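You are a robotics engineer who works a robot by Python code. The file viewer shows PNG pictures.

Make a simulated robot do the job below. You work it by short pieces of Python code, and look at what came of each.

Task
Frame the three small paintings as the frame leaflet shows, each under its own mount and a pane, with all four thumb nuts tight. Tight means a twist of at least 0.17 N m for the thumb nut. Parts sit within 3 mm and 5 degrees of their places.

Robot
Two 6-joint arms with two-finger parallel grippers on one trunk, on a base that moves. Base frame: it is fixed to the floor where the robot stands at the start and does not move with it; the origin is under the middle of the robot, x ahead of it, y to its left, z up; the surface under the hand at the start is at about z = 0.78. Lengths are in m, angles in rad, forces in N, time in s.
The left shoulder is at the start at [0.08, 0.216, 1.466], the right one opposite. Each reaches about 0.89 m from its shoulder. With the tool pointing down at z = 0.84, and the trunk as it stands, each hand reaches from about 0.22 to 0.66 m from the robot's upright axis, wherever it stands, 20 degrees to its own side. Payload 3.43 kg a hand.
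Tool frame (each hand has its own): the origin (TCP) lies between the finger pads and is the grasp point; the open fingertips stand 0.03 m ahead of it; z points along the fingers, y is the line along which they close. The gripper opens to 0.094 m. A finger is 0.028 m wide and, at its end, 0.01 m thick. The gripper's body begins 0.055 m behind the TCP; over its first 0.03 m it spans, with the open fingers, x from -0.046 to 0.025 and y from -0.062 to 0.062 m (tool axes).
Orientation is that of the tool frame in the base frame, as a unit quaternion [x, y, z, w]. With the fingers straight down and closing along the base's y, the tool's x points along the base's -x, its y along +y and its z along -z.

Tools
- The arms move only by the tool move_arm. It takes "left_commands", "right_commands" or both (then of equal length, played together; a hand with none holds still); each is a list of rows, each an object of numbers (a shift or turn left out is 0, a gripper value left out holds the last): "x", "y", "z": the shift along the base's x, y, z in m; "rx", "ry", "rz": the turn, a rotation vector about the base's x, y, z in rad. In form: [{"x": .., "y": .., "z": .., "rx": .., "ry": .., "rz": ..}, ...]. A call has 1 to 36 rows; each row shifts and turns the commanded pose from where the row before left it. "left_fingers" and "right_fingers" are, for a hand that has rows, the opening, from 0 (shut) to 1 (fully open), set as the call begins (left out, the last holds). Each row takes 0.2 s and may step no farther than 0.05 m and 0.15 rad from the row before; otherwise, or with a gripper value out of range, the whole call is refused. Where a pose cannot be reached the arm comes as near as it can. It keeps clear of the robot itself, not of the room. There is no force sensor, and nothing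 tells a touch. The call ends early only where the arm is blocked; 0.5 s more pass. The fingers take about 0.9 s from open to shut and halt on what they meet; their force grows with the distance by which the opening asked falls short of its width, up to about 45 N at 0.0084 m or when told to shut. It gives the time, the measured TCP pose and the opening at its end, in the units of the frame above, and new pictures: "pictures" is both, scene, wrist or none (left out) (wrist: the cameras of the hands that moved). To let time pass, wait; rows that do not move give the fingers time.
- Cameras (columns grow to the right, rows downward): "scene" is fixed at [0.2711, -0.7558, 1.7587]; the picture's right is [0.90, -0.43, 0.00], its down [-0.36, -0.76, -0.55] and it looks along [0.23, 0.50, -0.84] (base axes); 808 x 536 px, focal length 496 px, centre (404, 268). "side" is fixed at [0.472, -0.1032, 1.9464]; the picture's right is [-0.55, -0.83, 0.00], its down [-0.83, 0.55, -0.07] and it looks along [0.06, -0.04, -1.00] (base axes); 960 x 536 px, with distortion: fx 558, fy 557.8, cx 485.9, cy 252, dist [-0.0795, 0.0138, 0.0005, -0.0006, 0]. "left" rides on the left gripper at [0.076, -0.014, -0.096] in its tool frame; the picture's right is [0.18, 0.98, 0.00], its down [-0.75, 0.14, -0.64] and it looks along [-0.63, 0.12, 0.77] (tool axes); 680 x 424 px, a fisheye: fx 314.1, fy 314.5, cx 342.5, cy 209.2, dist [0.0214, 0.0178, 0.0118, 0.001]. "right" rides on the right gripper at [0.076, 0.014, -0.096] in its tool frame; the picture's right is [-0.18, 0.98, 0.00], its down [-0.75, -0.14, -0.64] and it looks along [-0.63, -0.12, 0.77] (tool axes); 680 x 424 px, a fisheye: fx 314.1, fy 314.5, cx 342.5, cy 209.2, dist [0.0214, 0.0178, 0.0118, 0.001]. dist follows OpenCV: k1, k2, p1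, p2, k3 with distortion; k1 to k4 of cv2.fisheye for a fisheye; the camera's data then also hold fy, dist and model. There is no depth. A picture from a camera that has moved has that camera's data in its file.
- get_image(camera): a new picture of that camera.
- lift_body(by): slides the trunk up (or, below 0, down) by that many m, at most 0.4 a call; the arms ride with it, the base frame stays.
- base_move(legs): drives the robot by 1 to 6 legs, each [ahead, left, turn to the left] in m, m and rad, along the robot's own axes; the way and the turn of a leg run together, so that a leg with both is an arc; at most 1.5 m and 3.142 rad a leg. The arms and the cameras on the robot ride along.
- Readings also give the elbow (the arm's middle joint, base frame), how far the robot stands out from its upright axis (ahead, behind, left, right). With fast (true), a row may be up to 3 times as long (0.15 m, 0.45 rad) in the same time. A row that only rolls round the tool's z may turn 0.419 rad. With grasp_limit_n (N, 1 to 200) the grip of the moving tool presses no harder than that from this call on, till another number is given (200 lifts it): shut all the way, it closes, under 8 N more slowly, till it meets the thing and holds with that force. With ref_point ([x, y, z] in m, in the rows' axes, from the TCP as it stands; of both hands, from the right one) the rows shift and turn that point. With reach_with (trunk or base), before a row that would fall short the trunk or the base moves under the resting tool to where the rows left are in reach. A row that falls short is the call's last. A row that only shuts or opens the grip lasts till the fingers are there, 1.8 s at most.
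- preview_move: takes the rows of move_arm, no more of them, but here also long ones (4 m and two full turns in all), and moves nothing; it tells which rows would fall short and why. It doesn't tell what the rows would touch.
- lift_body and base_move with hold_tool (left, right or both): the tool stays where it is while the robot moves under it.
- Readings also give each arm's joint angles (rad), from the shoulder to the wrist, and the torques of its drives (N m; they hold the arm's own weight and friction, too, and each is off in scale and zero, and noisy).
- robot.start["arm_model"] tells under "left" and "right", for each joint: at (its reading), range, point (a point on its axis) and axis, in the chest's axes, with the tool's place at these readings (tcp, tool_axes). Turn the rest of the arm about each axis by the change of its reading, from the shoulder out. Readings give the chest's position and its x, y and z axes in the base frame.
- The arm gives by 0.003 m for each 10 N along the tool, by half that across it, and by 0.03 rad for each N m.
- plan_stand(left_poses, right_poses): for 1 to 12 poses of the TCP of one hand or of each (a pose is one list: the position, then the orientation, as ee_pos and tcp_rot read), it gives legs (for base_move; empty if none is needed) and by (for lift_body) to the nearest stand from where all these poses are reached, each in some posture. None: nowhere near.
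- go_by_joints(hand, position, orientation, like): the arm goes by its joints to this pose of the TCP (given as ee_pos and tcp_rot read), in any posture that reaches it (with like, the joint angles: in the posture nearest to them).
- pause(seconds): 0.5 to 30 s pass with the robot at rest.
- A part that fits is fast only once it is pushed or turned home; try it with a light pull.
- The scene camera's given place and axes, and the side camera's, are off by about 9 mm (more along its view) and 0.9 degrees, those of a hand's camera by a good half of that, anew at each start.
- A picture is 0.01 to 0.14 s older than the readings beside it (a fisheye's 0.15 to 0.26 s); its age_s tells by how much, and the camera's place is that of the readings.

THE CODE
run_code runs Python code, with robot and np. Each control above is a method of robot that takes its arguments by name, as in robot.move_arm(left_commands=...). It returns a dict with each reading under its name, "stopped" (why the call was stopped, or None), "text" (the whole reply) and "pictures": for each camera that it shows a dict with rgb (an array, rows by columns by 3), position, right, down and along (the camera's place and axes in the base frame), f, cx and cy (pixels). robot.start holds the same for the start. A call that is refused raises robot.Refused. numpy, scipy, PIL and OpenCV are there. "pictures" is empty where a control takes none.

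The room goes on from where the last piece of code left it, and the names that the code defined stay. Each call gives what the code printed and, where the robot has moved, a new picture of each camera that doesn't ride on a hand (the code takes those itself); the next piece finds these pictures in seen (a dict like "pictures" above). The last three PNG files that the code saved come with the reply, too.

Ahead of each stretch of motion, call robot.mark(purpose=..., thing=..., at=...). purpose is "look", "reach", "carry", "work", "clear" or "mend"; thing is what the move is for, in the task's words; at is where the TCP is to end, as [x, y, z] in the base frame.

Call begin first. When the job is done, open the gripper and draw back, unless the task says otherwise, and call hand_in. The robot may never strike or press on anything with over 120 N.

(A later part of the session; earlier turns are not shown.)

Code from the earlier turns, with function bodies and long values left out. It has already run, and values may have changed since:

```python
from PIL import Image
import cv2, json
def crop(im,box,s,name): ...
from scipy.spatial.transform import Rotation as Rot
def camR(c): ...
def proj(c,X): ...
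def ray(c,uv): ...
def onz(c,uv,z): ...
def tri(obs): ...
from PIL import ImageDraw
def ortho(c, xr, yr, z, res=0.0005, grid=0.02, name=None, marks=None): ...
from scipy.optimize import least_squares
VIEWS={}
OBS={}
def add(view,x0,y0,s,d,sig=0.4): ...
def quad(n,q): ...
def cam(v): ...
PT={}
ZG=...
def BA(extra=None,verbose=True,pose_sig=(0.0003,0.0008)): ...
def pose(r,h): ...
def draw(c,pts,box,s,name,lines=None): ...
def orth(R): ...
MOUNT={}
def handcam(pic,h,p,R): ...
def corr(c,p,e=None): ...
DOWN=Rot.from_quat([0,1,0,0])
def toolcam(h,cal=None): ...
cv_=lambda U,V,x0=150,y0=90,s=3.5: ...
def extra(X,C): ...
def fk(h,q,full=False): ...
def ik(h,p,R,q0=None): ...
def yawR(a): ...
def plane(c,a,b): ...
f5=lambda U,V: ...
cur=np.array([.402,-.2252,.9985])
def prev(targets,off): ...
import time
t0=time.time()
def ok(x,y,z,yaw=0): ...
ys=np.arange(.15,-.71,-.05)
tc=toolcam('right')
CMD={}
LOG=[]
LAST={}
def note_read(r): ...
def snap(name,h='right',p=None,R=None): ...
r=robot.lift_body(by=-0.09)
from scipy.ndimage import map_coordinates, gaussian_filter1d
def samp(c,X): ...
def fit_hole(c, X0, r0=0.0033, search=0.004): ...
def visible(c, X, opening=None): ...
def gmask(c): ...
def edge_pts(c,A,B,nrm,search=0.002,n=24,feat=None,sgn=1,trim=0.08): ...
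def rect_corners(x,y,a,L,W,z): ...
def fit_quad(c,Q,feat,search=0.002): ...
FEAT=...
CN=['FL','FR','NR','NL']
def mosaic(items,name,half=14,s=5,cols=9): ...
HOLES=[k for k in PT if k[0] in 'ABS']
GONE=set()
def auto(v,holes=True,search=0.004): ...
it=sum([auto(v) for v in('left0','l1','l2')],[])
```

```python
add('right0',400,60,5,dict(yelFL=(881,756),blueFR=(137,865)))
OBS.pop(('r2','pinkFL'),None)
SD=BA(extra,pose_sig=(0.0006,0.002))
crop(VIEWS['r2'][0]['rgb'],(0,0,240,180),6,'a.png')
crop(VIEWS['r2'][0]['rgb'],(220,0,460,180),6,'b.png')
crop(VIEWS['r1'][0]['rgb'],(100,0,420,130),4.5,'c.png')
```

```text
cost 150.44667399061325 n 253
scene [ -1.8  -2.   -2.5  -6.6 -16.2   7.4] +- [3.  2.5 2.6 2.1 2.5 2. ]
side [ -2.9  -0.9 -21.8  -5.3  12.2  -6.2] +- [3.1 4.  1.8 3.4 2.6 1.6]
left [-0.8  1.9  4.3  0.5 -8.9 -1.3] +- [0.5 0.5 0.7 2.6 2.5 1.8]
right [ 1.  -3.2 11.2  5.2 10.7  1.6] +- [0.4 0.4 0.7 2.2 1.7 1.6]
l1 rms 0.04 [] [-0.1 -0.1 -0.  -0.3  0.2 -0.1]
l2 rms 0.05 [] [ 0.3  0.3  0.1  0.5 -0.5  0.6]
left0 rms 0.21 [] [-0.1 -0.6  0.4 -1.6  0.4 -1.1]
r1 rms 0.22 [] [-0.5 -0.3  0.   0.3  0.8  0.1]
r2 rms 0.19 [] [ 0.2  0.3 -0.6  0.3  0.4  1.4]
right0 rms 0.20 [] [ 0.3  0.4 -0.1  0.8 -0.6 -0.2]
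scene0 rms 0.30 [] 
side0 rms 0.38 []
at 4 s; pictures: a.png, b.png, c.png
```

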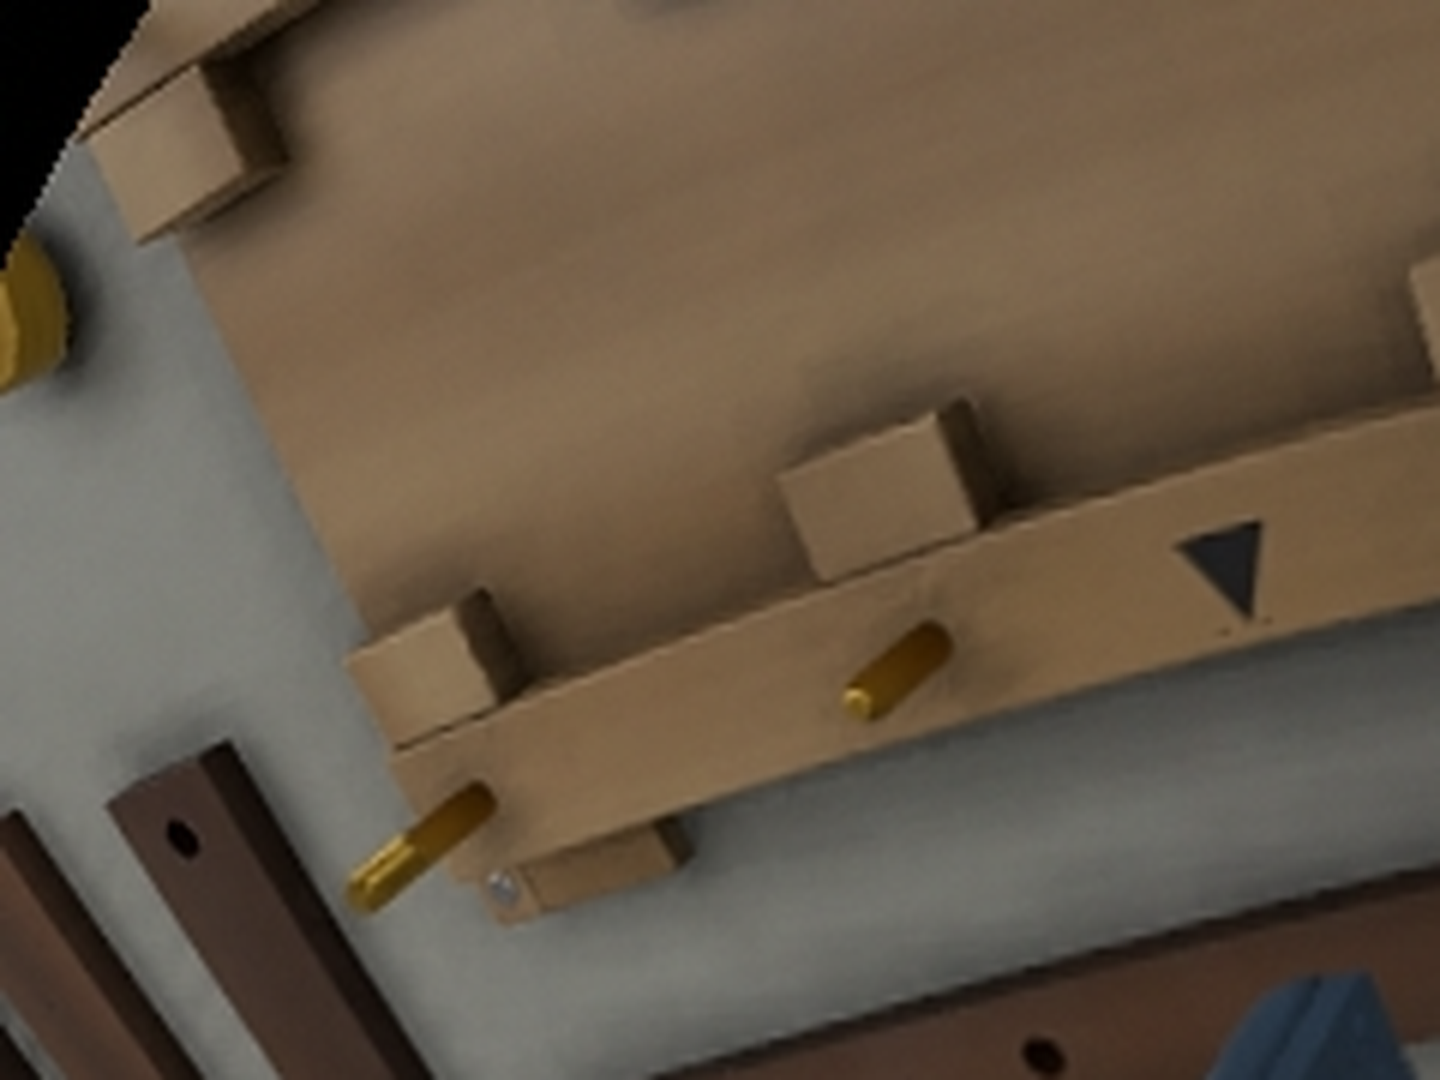

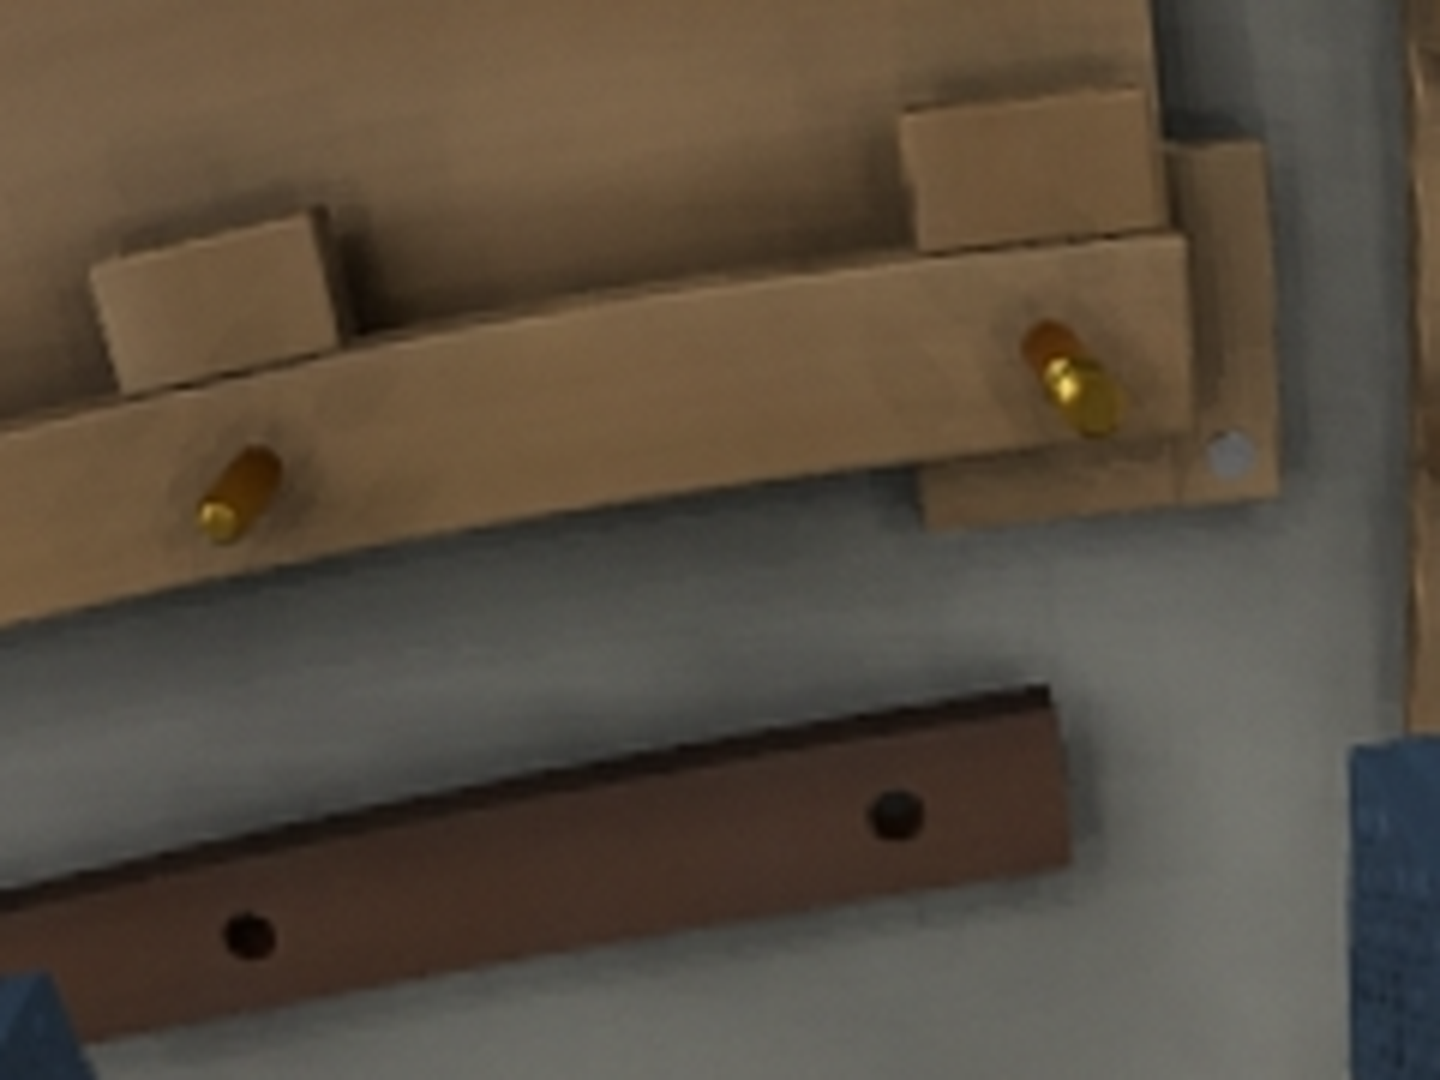

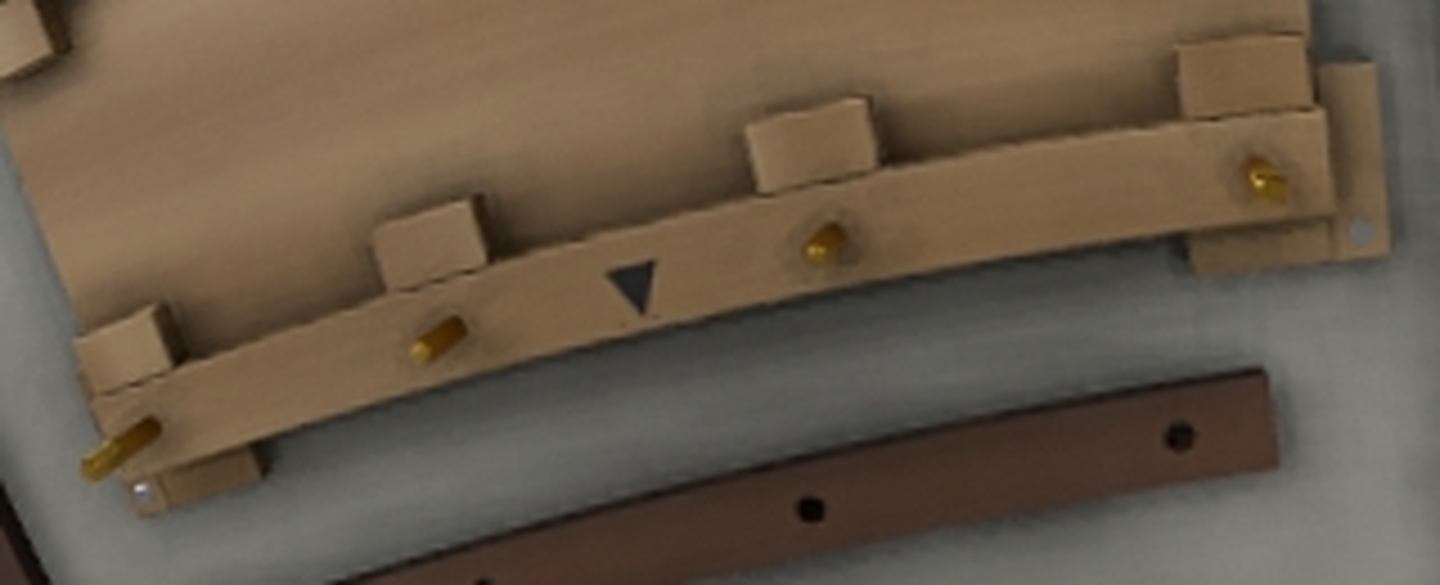

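```python
add('r2',0,0,6,dict(fb3r=(345,660),fb3l=(455,607),fg3=(485,588),fb2r=(779,477),fb2l=(936,415),fg2=(968,398),nb3r=(139,241),nb3l=(245,173),ng3=(288,160),pf3b=(478,800),pf3t=(364,893),pf2b=(930,642),pf2t=(860,700),aR=(1175,546),aL=(1263,519),aT=(1250,621),sFR=(502,887)),.5)
add('r2',220,0,6,dict(fb1r=(92,268),fb1l=(305,211),fg1=(328,205),fb0r=(901,115),fb0l=(1141,90),pf1b=(254,473),pf1t=(220,520),pf0b=(1050,347),pf0t=(1097,408),sFL=(1231,454)),.5)
add('r1',100,0,4.5,dict(fb3r=(77,341),fb3l=(152,308),fb2r=(372,228),fb2l=(467,198),fb1r=(745,126),fb1l=(860,97),fb0r=(1176,46),fb0l=(1302,35),pf3b=(150,428),pf3t=(93,468),pf2b=(455,328),pf2t=(422,350),pf1b=(831,237),pf1t=(818,252),pf0b=(1259,170),pf0t=(1272,186),aR=(607,272),aL=(656,260),aT=(643,315),sFR=(143,492),sFL=(1361,232)),.5)
add('right0',30,30,3.5,dict(fb1r=(907,506),fb1l=(983,497),fb0r=(1174,471),fb0l=(1254,463),nb3r=(397,441),nb3l=(447,427),nb2r=(602,391),nb2l=(668,373),nb1r=(858,337),nb1l=(939,323),nb0r=(1151,294),nb0l=(1237,285),pn3b=(385,369),pn3t=(348,406),pn2b=(604,309),pn2t=(585,329),pn1b=(878,249),pn1t=(868,268),pn0b=(1185,203),pn0t=(1190,232),pf1b=(962,576),pf1t=(959,602),pf0b=(1222,543),pf0t=(1228,586),aR=(821,585),aL=(854,579),aT=(847,609)),.5)
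ZG[0]=('mount',lambda k:k[:3] in('yel','blu') or k[:4]=='pink')
ZG.append(('rim',lambda k:k in('aR','aL','aT','arrow') or k[:2] in('fb','nb') or (k[:2] in('pf','pn') and k[-1]=='b')))
SD=BA(extra,pose_sig=(0.0006,0.002))
FR=dict(x=.475,y=-.333,a=-.028,zr=.798,zf=.790,pitch=.084,row=.056,bx=.031,bw=.011,gw=.012,hc=.03,hm=.016)
def fpt(u,v,z,F=None):
    F=F or FR; ca,sa=np.cos(F['a']),np.sin(F['a']); return np.array([F['x']+ca*u-sa*v,F['y']+sa*u+ca*v,z])
def fmodel(F):
    M={}
    for i in range(4):
        v=(1.5-i)*F['pitch']
        for n,s in(('f',1),('n',-1)):
            M[f'{n}b{i}r']=fpt(s*F['bx'],v-F['bw'],F['zr'],F); M[f'{n}b{i}l']=fpt(s*F['bx'],v+F['bw'],F['zr'],F); M[f'{n}g{i}']=fpt(s*F['bx'],v+F['gw'],F['zf'],F)
            M[f'p{n}{i}b']=fpt(s*F['row'],v,F['zr'],F); M[f'p{n}{i}t']=fpt(s*F['row'],v,F['zr']+(F['hc'] if i in(0,3) else F['hm']),F)
    return M
def fitframe():
    ks=list(FR); M=fmodel(FR); ob=[(cam(v),k,o) for (v,k),o in OBS.items() if k in M and k[1:] not in('b0l','b3r')]
    def f(x):
        M=fmodel(dict(zip(ks,x))); return np.concatenate([(proj(c,M[k])-o[0])/o[1] for c,k,o in ob])
    s=least_squares(f,[FR[k] for k in ks],x_scale=.001,loss='soft_l1'); sd=np.sqrt(np.diag(np.linalg.inv(s.jac.T@s.jac)))
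    FR.update(zip(ks,s.x)); print({k:'%.4f+-%.4f'%(a,b) for k,a,b in zip(ks,s.x,sd)},'rms',np.sqrt(np.mean(s.fun**2)))
fitframe()
for n in FEAT:
    Q=np.array([PT[n+k] for k in CN]); d=(Q[0]+Q[1]-Q[2]-Q[3])/2; w=(Q[0]+Q[3]-Q[1]-Q[2])/2
    print(n,Q.mean(0),'L %.4f W %.4f yaw %.4f'%(np.linalg.norm(d),np.linalg.norm(w),np.arctan2(d[1],d[0])))
print('hole gaps',np.linalg.norm(PT['A0']-PT['A3'])/3,np.linalg.norm(PT['S1f']-PT['S1n']),PT['A0'],SD['A0'],PT['S1n'],PT['N1'])
print('table z from rail side',[ (z,onz(cam('r2'),[[220+1050/6,686/6]],z)[0]) for z in(.776,.778)],onz(cam('r2'),[[220+1054/6,709/6]],PT['A0'][2]))
print('table z from S1 side',[ (z,onz(cam('r2'),[[228/6,741/6]],z)[0]) for z in(.776,.778)],onz(cam('r2'),[[198/6,757/6]],PT['A0'][2]))
```

```text
cost 199.28912817093004 n 322
scene [ -1.4  -1.9  -2.8  -6.6 -16.5   7.6] +- [2.9 2.5 2.6 2.1 2.5 2. ]
side [ -3.1  -0.9 -21.9  -5.3  12.3  -6.2] +- [3.1 4.  1.8 3.4 2.5 1.6]
left [-0.8  1.9  4.3  0.7 -8.7 -1.2] +- [0.5 0.5 0.7 2.6 2.5 1.8]
right [ 1.  -3.2 11.2  5.1 10.7  1.7] +- [0.4 0.4 0.7 2.1 1.6 1.6]
l1 rms 0.03 [] [-0.1 -0.1 -0.  -0.3  0.1 -0.1]
l2 rms 0.05 [] [ 0.3  0.3  0.1  0.6 -0.4  0.6]
left0 rms 0.20 [] [-0.1 -0.6  0.4 -1.6  0.5 -1.1]
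r1 rms 0.31 [] [-0.5 -0.4  0.   0.5  1.1  0.3]
r2 rms 0.26 [] [ 0.   0.4 -0.7 -0.  -0.4  1.2]
right0 rms 0.46 [('fb1r', np.float64(1.6)), ('fb0r', np.float64(1.1)), ('pf0b', np.float64(1.0))] [ 0.3  0.3 -0.   0.9 -0.  -0.2]
scene0 rms 0.30 [] 
side0 rms 0.38 [] 
{'x': '0.4759+-0.0001', 'y': '-0.3294+-0.0002', 'a': '-0.0306+-0.0008', 'zr': '0.7972+-0.0005', 'zf': '0.7905+-0.0007', 'pitch': '0.0843+-0.0002', 'row': '0.0561+-0.0001', 'bx': '0.0303+-0.0001', 'bw': '0.0120+-0.0002', 'gw': '0.0129+-0.0004', 'hc': '0.0258+-0.0004', 'hm': '0.0167+-0.0005'} rms 0.9815156168485749
yel [0.5895 0.0565 0.7934] L 0.0891 W 0.0582 yaw -0.0302
pink [ 0.5918 -0.029   0.7934] L 0.0888 W 0.0580 yaw -0.0298
blue [ 0.5842 -0.1194  0.7935] L 0.0885 W 0.0582 yaw -0.0308
sun [0.4845 0.0598 0.7946] L 0.0894 W 0.0578 yaw -0.0328
lol [ 0.4844 -0.0263  0.7946] L 0.0892 W 0.0577 yaw -0.0275
cone [ 0.4791 -0.1163  0.7946] L 0.0892 W 0.0573 yaw -0.0350
hole gaps 0.08431690894074405 0.11194958563548461 [ 0.5938 -0.228   0.7852] [0.0007 0.0005 0.0009] [ 0.5166 -0.5434  0.7851] [ 0.4328 -0.5172  0.7897]
table z from rail side [(0.776, array([ 0.584 , -0.2063,  0.776 ])), (0.778, array([ 0.5831, -0.2065,  0.778 ]))] [[ 0.583  -0.2071  0.7852]]
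table z from S1 side [(0.776, array([ 0.5073, -0.5302,  0.776 ])), (0.778, array([ 0.5071, -0.5274,  0.778 ]))] [[ 0.5065 -0.5266  0.7852]]
at 4 s; pictures: none, as the robot has not moved
```

```python
from scipy.interpolate import PchipInterpolator
CMD['right']=(np.array([.5595,-.2444,.9088]),DOWN); CMD['left']=(np.array([.7293,.1975,.9085]),DOWN)
def plan(h,wps,step=0.04,n=None,blend=0.03,rstep=0.13):
    # wps: list of (position, Rotation or None); corners are rounded, speed eases in and out
    p0,R0=CMD[h]; ps=[p0]; rs=[np.zeros(3)]
    for p,R in wps:
        ps.append(np.array(p,float)); rs.append(rs[-1] if R is None else (R*R0.inv()).as_rotvec())
    K=np.c_[np.array(ps),np.array(rs)*step/rstep]; pts=[K[0]]
    for i in range(1,len(K)-1):
        a,b=K[i-1]-K[i],K[i+1]-K[i]; la,lb=np.linalg.norm(a),np.linalg.norm(b)
        if la<1e-9 or lb<1e-9: continue
        A=K[i]+a/la*min(blend,la/2); B=K[i]+b/lb*min(blend,lb/2)
        pts+=[(1-t)**2*A+2*t*(1-t)*K[i]+t*t*B for t in np.linspace(0,1,9)]
    pts=np.array(pts+[K[-1]]); s=np.r_[0,np.cumsum(np.linalg.norm(np.diff(pts,axis=0),axis=1))]
    def prof(n):
        w=np.ones(n); 
        for i,f in enumerate((.35,.7)):
            if i<n: w[i]=min(w[i],f)
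        for i,f in enumerate((.25,.55,.85)):
            if i<n: w[-1-i]=min(w[-1-i],f)
        return w/w.sum()
    if n is None:
        n=1
        while prof(n).max()*s[-1]>step: n+=1
    u=np.r_[0,np.cumsum(prof(n))]*s[-1]; Q=np.stack([np.interp(u,s,pts[:,k]) for k in range(6)],1)
    rows=[]
    for a,b in zip(Q[:-1],Q[1:]):
        d=b[:3]-a[:3]; w=(Rot.from_rotvec(b[3:]*rstep/step)*Rot.from_rotvec(a[3:]*rstep/step).inv()).as_rotvec()
        rows.append(dict(zip(['x','y','z','rx','ry','rz'],map(float,np.r_[d,w]))))
    return rows,(ps[-1],Rot.from_rotvec(rs[-1])*R0)
def report(h='right'):
    p,R=pose(LAST,h); e=p-CMD[h][0]; w=(R*CMD[h][1].inv()).as_rotvec()
    print('t %.1f'%LAST['t'],h,'at',p,'err mm',np.round(e*1e3,1),'mrad',np.round(w*1e3,1),'open %.4f'%LAST[h+'_opening'],'chest z %.4f'%LAST['chest position'][2],'tq',LAST[h+'_joint torques'])
    LOG.append((h,CMD[h],p,R))
def go(wps,width=None,h='right',check=True,**kw):
    pk={k:kw.pop(k) for k in('step','n','blend','rstep') if k in kw}
    rows,end=plan(h,wps,**pk)
    if check:
        t=robot.preview_move(**{h+'_commands':rows})['text']
        if 'fall short' in t: raise RuntimeError(t)
    a={h+'_commands':rows}
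    if width is not None: a[h+'_fingers']=float(np.clip(width/.094,0,1))
    r=robot.move_arm(**a,**kw); CMD[h]=end; note_read(r); report(h)
    if r['stopped']: raise RuntimeError(r['text'])
    return r
def grip(width,h='right',**kw):
    r=robot.move_arm(**{h+'_commands':[{}],h+'_fingers':float(np.clip(width/.094,0,1))},**kw); note_read(r); report(h); return r
def show(vs,name='a.png',s=2):
    im=np.vstack([VIEWS[v][0]['rgb'][:330] for v in vs]); Image.fromarray(im).resize((int(im.shape[1]*s),int(im.shape[0]*s)),Image.LANCZOS).save(name)
YAW=-0.0306
rl,el=plan('left',[([.49,.40,.895],None)])
rr,er=plan('right',[([.4844,-.0263,.872],yawR(YAW))],n=len(rl))
print(len(rl),robot.preview_move(left_commands=rl,right_commands=rr)['text'])
robot.mark(purpose='reach',thing='the lolly painting',at=[.4844,-.0263,.822])
r=robot.move_arm(left_commands=rl,right_commands=rr,right_fingers=0.078/.094); CMD['left']=el; CMD['right']=er; note_read(r); report('right'); report('left')
snap('r3'); show(['r3'])
```

```text
11 every row is in reach
t 6.9 right at [ 0.4843 -0.0265  0.8734] err mm [-0.1 -0.2  1.4] mrad [-2.   2.   2.6] open 0.0780 chest z 1.3763 tq [-0.43, 7.25, 0.78, 6.62, 0.05, 0.17, 0.1]
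t 6.9 left at [0.4885 0.399  0.8929] err mm [-1.5 -1.  -2.1] mrad [-2.  0.  0.] open 0.0939 chest z 1.3763 tq [0.36, 8.22, 0.53, 6.94, -0.11, -0.04, -0.04]
at 7 s; pictures: scene, side, a.png
```

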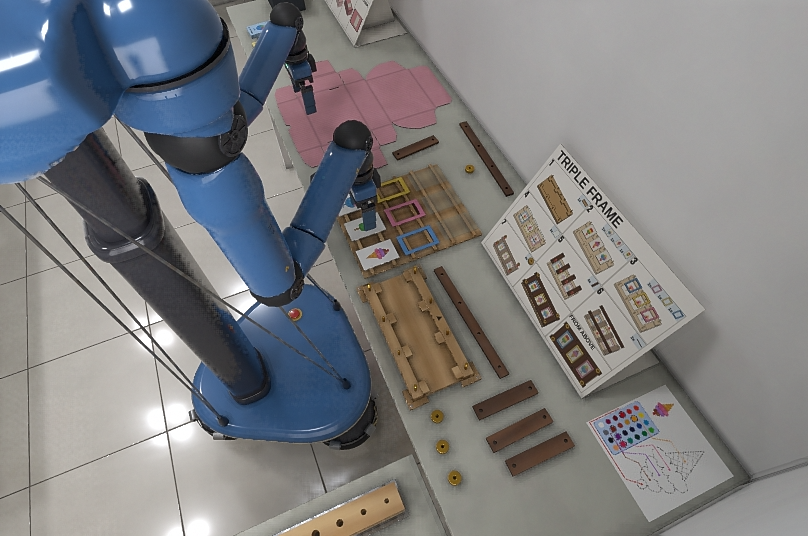

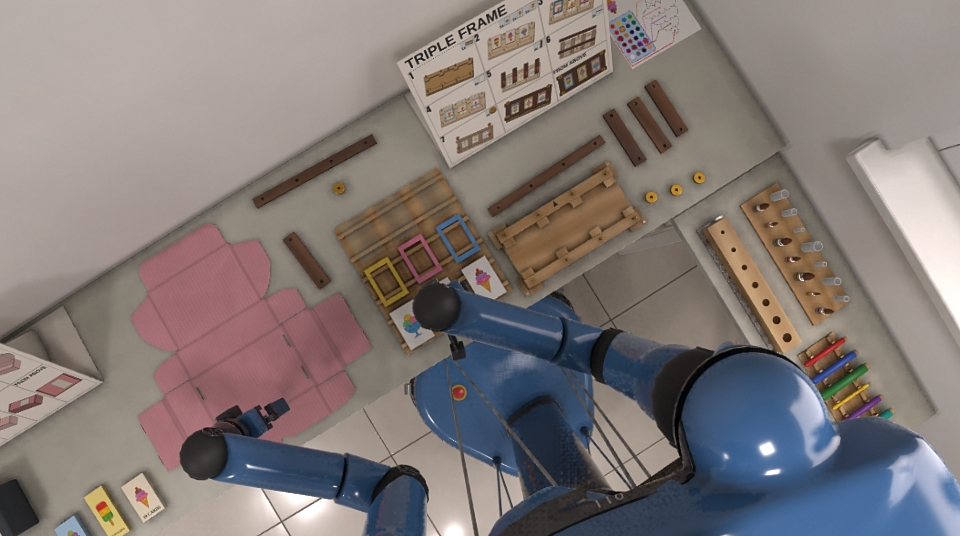

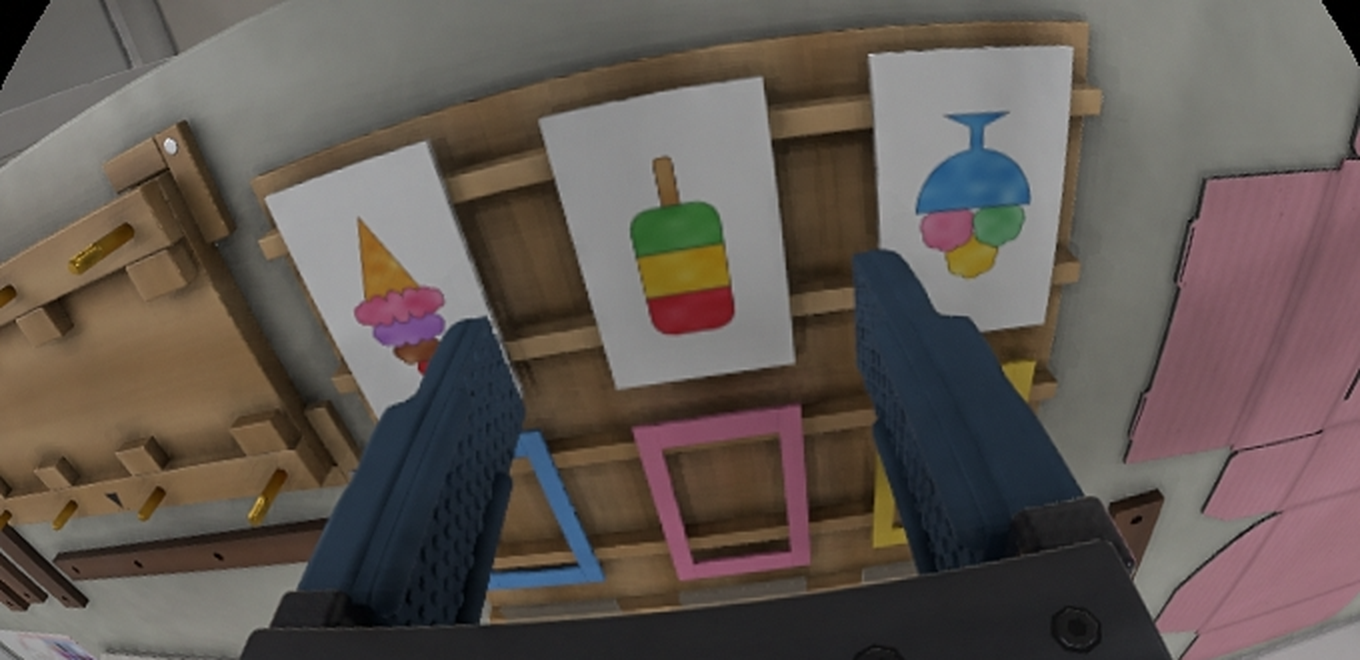

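```python
it=auto('r3'); mosaic(it,'a.png',cols=10)
crop(VIEWS['r3'][0]['rgb'],(0,50,260,290),5,'b.png')
crop(VIEWS['r3'][0]['rgb'],(400,0,580,200),6,'c.png')
```

```text
at 7 s; pictures: a.png, b.png, c.png
```

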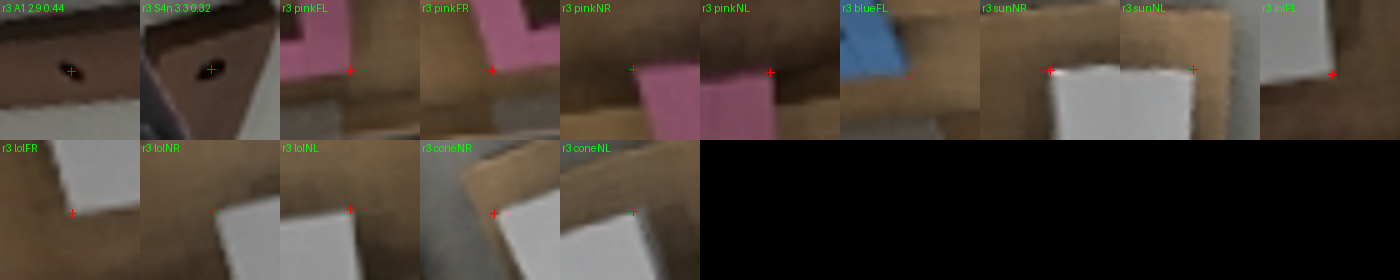

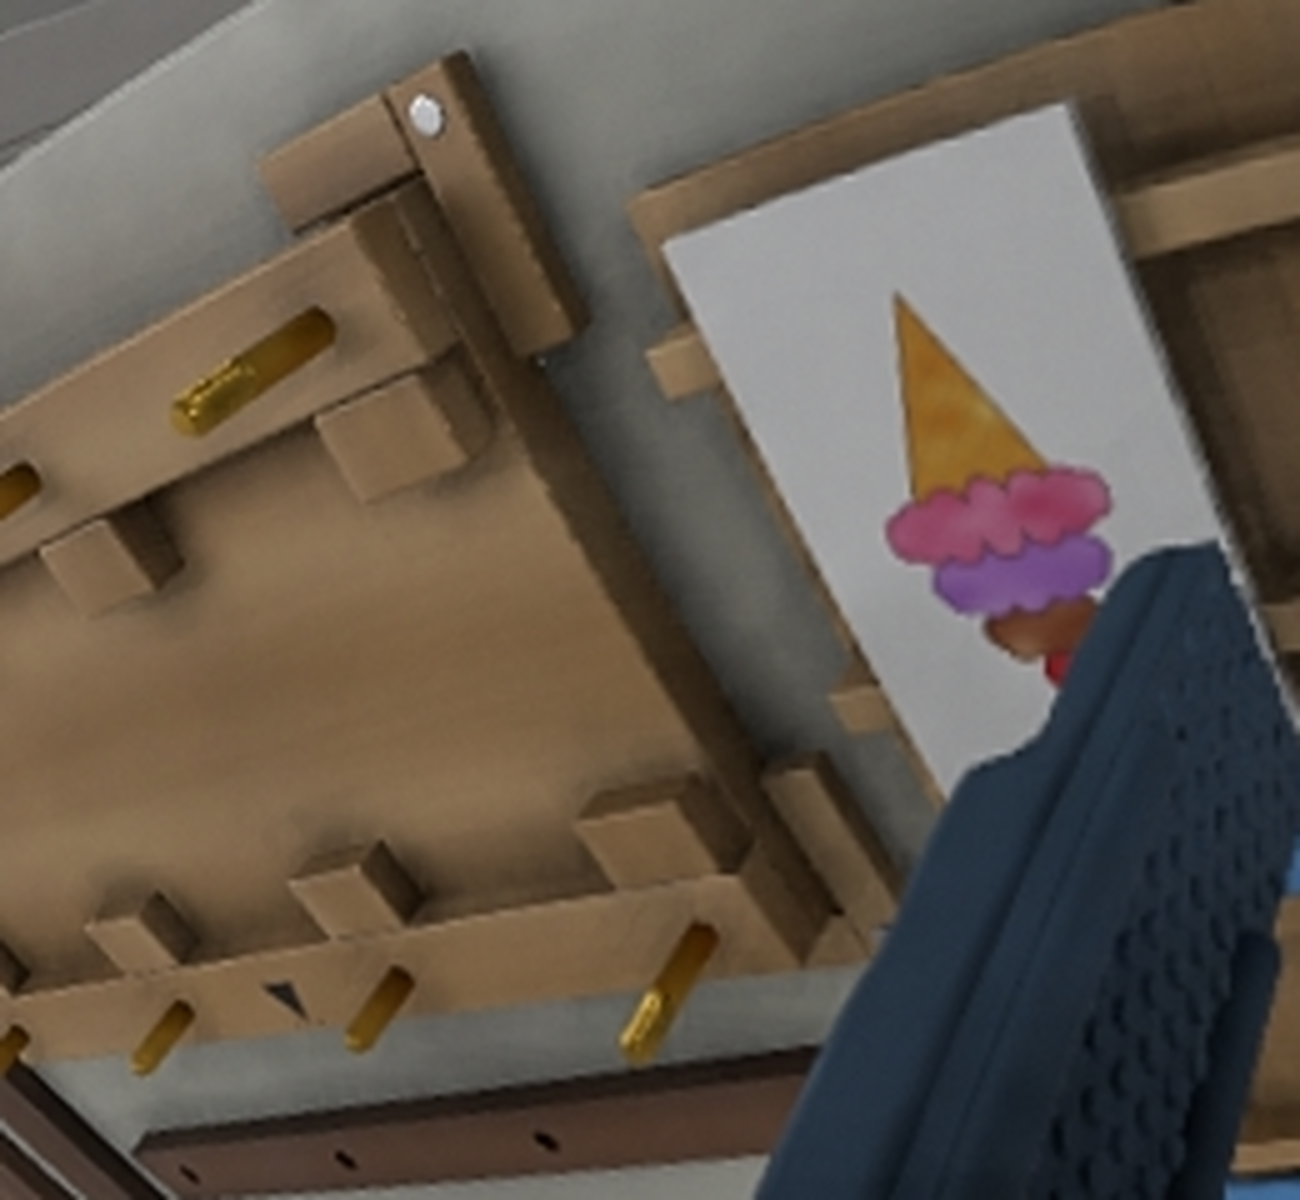

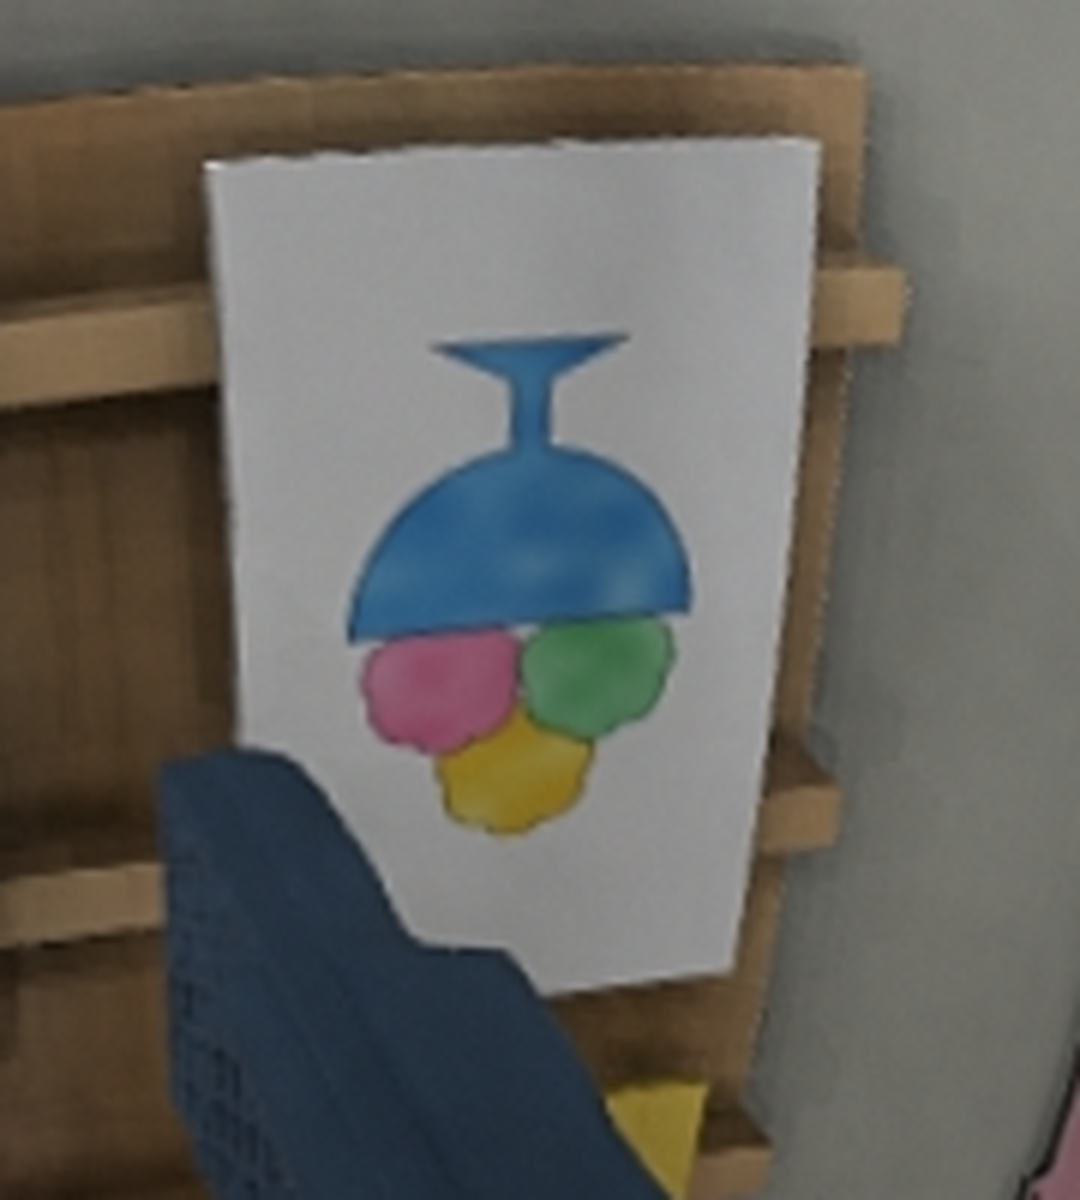

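```python
add('r3',0,50,5,dict(sNL=(426,116),pn0b=(317,324),pn0t=(188,418),nb0r=(368,501),nb1r=(82,618),nb1l=(151,586),ng1=(183,562),fb0r=(575,824),fb1r=(288,881),fb1l=(358,867),fg1=(385,840),fb2r=(86,931),fb2l=(137,914),fg2=(160,892),pf0b=(704,936),pf0t=(634,1048),pf1b=(401,980),pf1t=(356,1042),pf2b=(182,1011),pf2t=(141,1067),aR=(262,984),aL=(293,982),aT=(308,1020)),.6)
add('r3',400,0,6,dict(sunFL=(733,969)),.5)
SD=BA(extra,pose_sig=(0.0006,0.002)); fitframe()
def rect_of(n):
    Q=np.array([PT[n+k] for k in CN]); d=(Q[0]+Q[1]-Q[2]-Q[3])/2; w=(Q[0]+Q[3]-Q[1]-Q[2])/2
    return Q.mean(0),np.linalg.norm(d),np.linalg.norm(w),(np.arctan2(d[1],d[0])+np.arctan2(-w[0],w[1]))/2
for n in FEAT: print(n,*rect_of(n))
ortho(cam('r3'),(.43,.54),(-.09,.04),PT['lolFL'][2],.0001,0.01,'a.png',[PT['lol'+k] for k in CN]);
```

```text
cost 243.85864980753746 n 395
scene [ -2.   -1.4  -1.   -5.8 -16.1   7.5] +- [2.9 2.5 2.4 2.  2.4 1.9]
side [ -2.4  -1.9 -21.   -6.2  11.7  -5.9] +- [3.  3.9 1.7 3.3 2.5 1.5]
left [-0.7  1.9  4.1  0.4 -9.7 -1.2] +- [0.5 0.5 0.7 2.5 2.4 1.8]
right [ 1.  -3.1 11.2  5.8 11.   1.9] +- [0.4 0.4 0.7 1.8 1.5 1.4]
l1 rms 0.04 [] [-0.1 -0.1 -0.  -0.3  0.2 -0.1]
l2 rms 0.05 [] [ 0.3  0.2  0.1  0.5 -0.5  0.4]
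left0 rms 0.21 [] [-0.1 -0.6  0.5 -1.6  0.4 -1. ]
r1 rms 0.32 [] [-0.5 -0.4  0.2  0.5  0.7  0.1]
r2 rms 0.25 [] [ 0.   0.5 -0.4 -0.3 -0.5  1.2]
r3 rms 0.41 [] [-0.2  0.1 -0.7  0.3  1.1  0.1]
right0 rms 0.49 [('fb1r', np.float64(1.6)), ('fb0r', np.float64(1.2))] [ 0.6  0.3  0.2  1.  -0.5 -0. ]
scene0 rms 0.31 [] 
side0 rms 0.39 [] 
{'x': '0.4758+-0.0001', 'y': '-0.3290+-0.0001', 'a': '-0.0300+-0.0007', 'zr': '0.7982+-0.0002', 'zf': '0.7908+-0.0005', 'pitch': '0.0840+-0.0001', 'row': '0.0560+-0.0001', 'bx': '0.0304+-0.0001', 'bw': '0.0119+-0.0001', 'gw': '0.0125+-0.0004', 'hc': '0.0259+-0.0003', 'hm': '0.0169+-0.0004'} rms 0.9652734899309058
yel [0.5894 0.0564 0.7939] 0.08901685854215567 0.05819752258224354 -0.030586816099848473
pink [ 0.5917 -0.029   0.7939] 0.0888218287102303 0.05800737717584386 -0.02965922467810648
blue [ 0.5841 -0.1193  0.7939] 0.08845025452236023 0.05821465398912316 -0.031237934784577176
sun [0.4846 0.0597 0.7951] 0.08920693928420856 0.05828785705698909 -0.028015768230398842
lol [ 0.4846 -0.0263  0.7951] 0.08914795227066395 0.05800953646591898 -0.03193676172949793
cone [ 0.4792 -0.1163  0.7951] 0.0889149343861243 0.05737829124681159 -0.03298973245315843
at 7 s; pictures: a.png
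```

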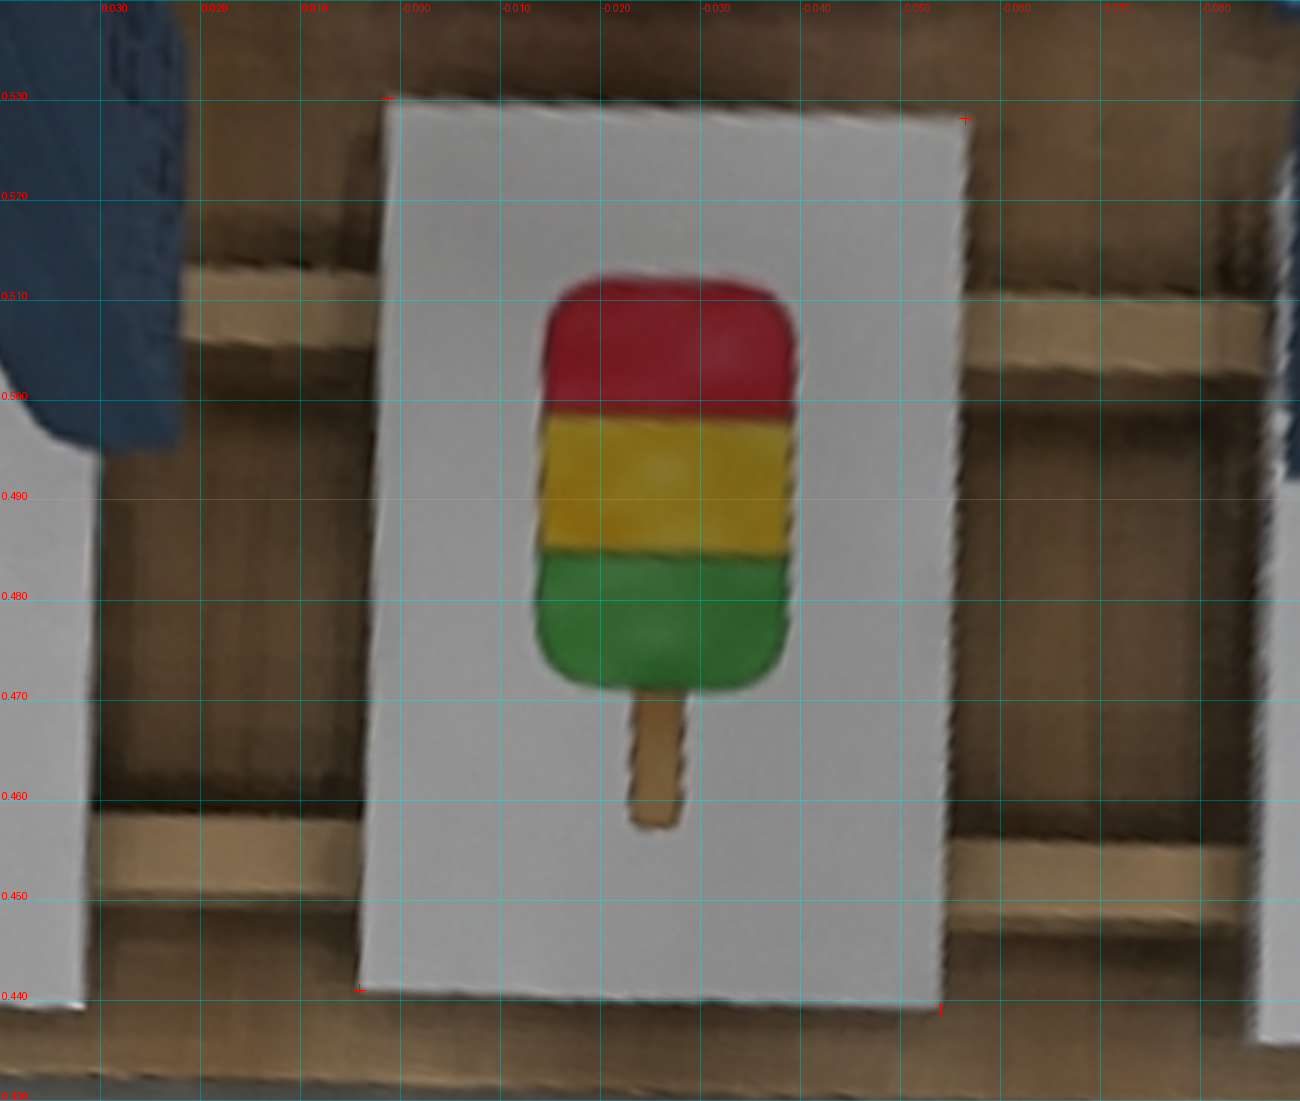

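```python
go([([.4846,-.0263,.8203],None)],width=.072)
snap('r4')
grip(0,grasp_limit_n=14)
snap('r5'); show(['r4','r5'])
```

```text
t 7.8 right at [ 0.4842 -0.0262  0.82  ] err mm [-0.4  0.1 -0.3] mrad [-3.9  4.1  2.6] open 0.0721 chest z 1.3764 tq [-0.63, 6.77, 0.82, 7.2, -0.07, 0.14, 0.09]
t 9.5 right at [ 0.4846 -0.0261  0.82  ] err mm [ 0.   0.2 -0.3] mrad [ 4.  -0.1  2.6] open 0.0573 chest z 1.3763 tq [-0.2, 6.88, 0.7, 6.74, -0.11, 0.09, 0.07]
at 10 s; pictures: scene, side, a.png
```

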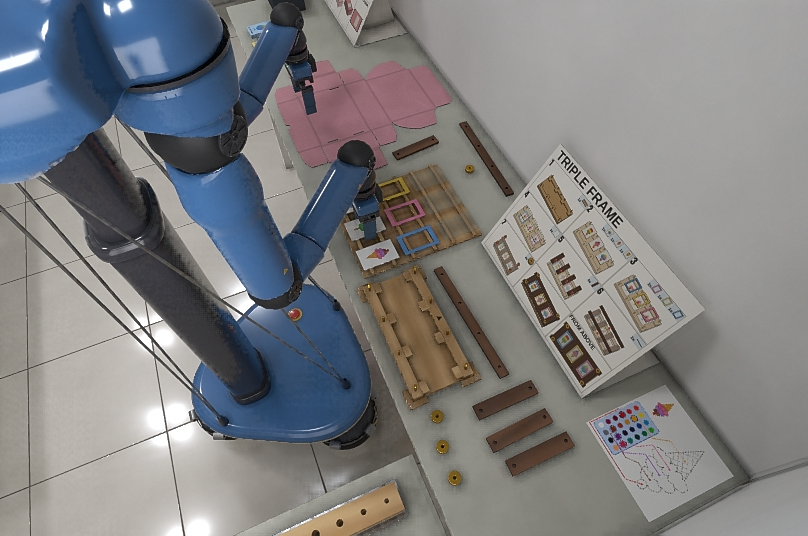

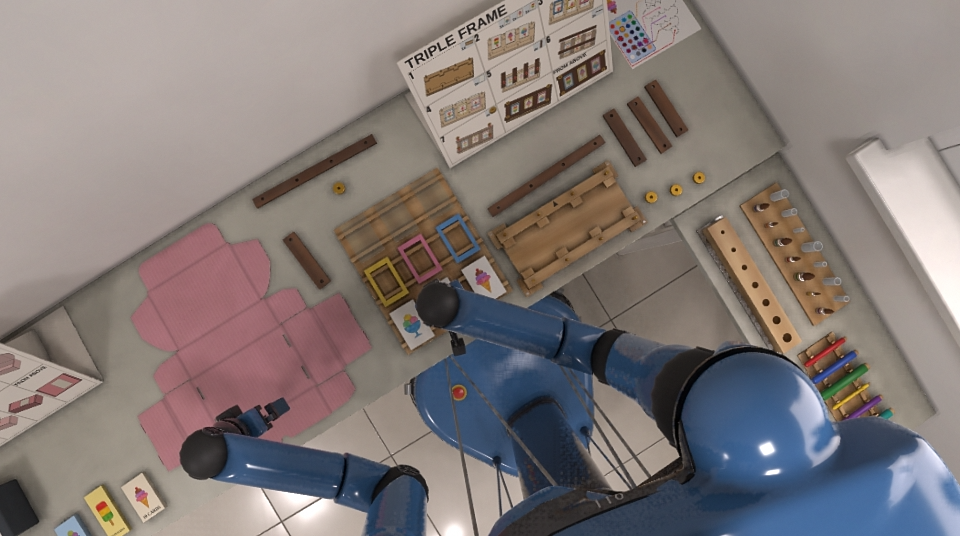

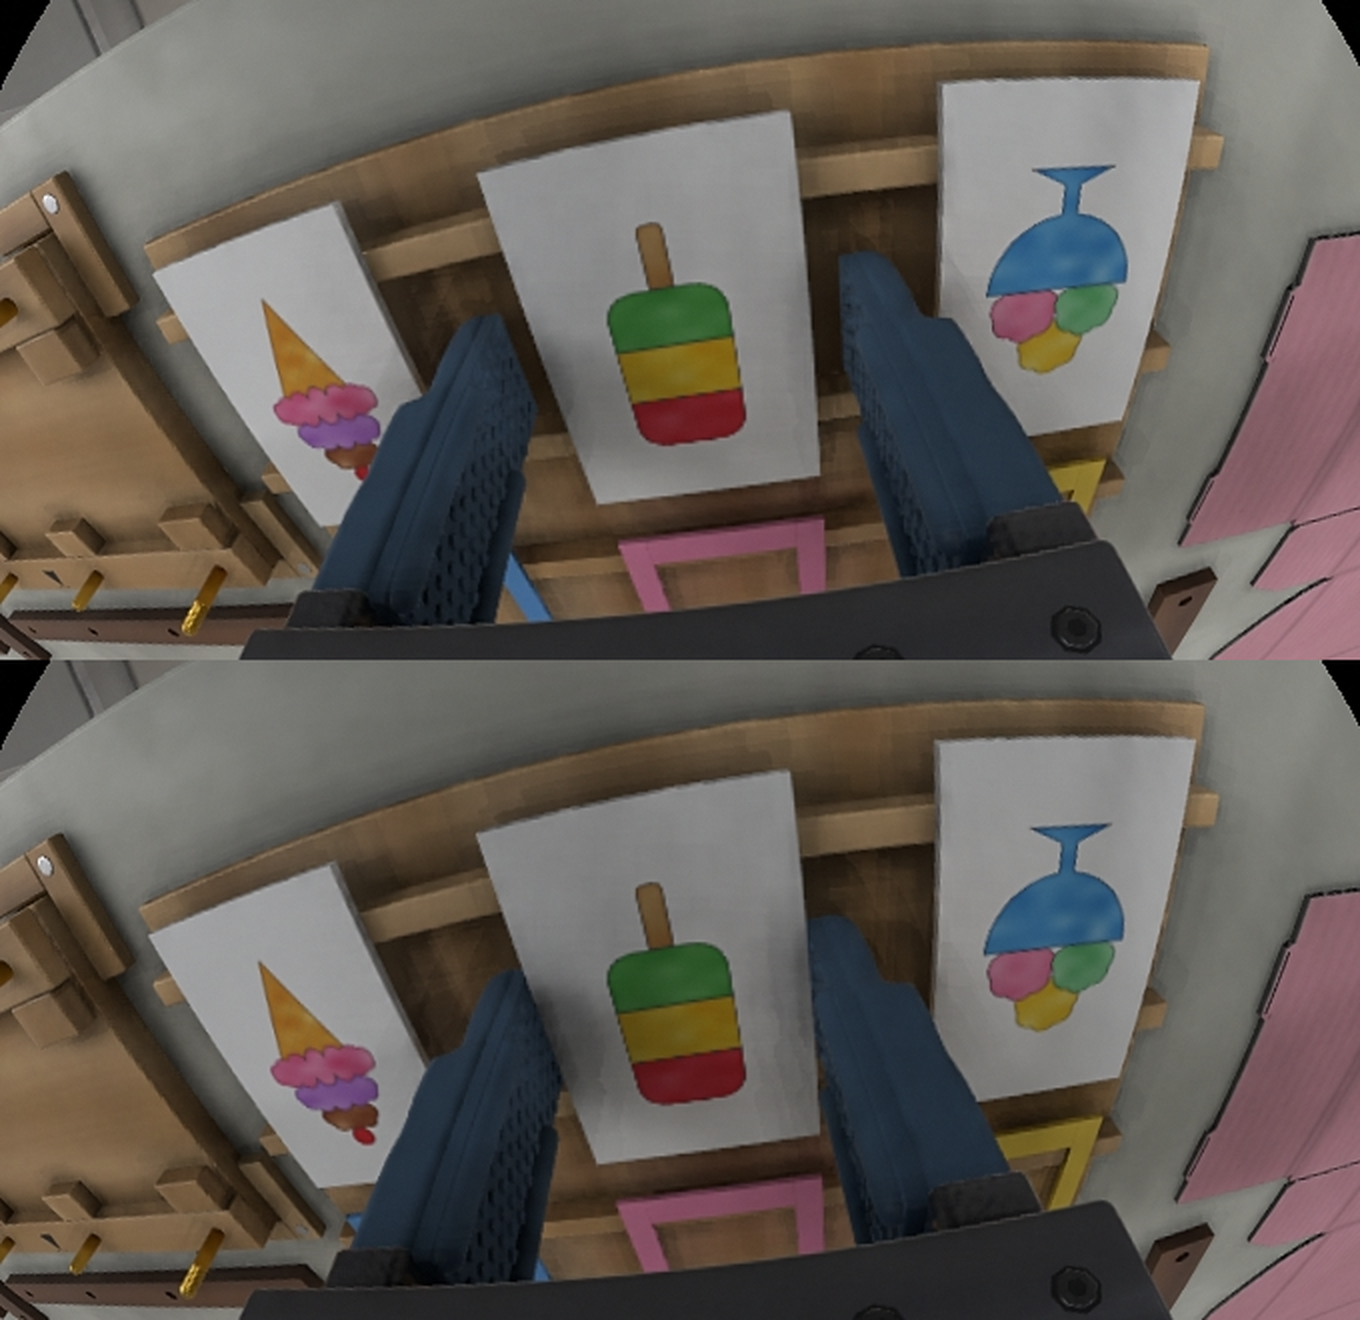

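```python
def pocket(i,z): return fpt(0,(1-i)*FR['pitch'],z)
YAW=FR['a']
p=CMD['right'][0]
robot.mark(purpose='carry',thing='the lolly painting',at=list(pocket(0,.821)))
go([([p[0],p[1],.875],None),(pocket(0,.875),yawR(YAW)),(pocket(0,.835),None)])
snap('r6'); snap('r6b'); show(['r6'],s=2.2)
print(np.abs(VIEWS['r6'][0]['rgb'].astype(int)-VIEWS['r6b'][0]['rgb']).mean())
```

```text
t 11.9 right at [ 0.4764 -0.2456  0.8354] err mm [-1.9 -0.5  0.4] mrad [ 2. -0.  2.] open 0.0573 chest z 1.3764 tq [-0.28, 2.82, 0.83, 7.33, -0.15, 0.14, 0.07]
4.661662967073622
at 12 s; pictures: scene, side, a.png
```

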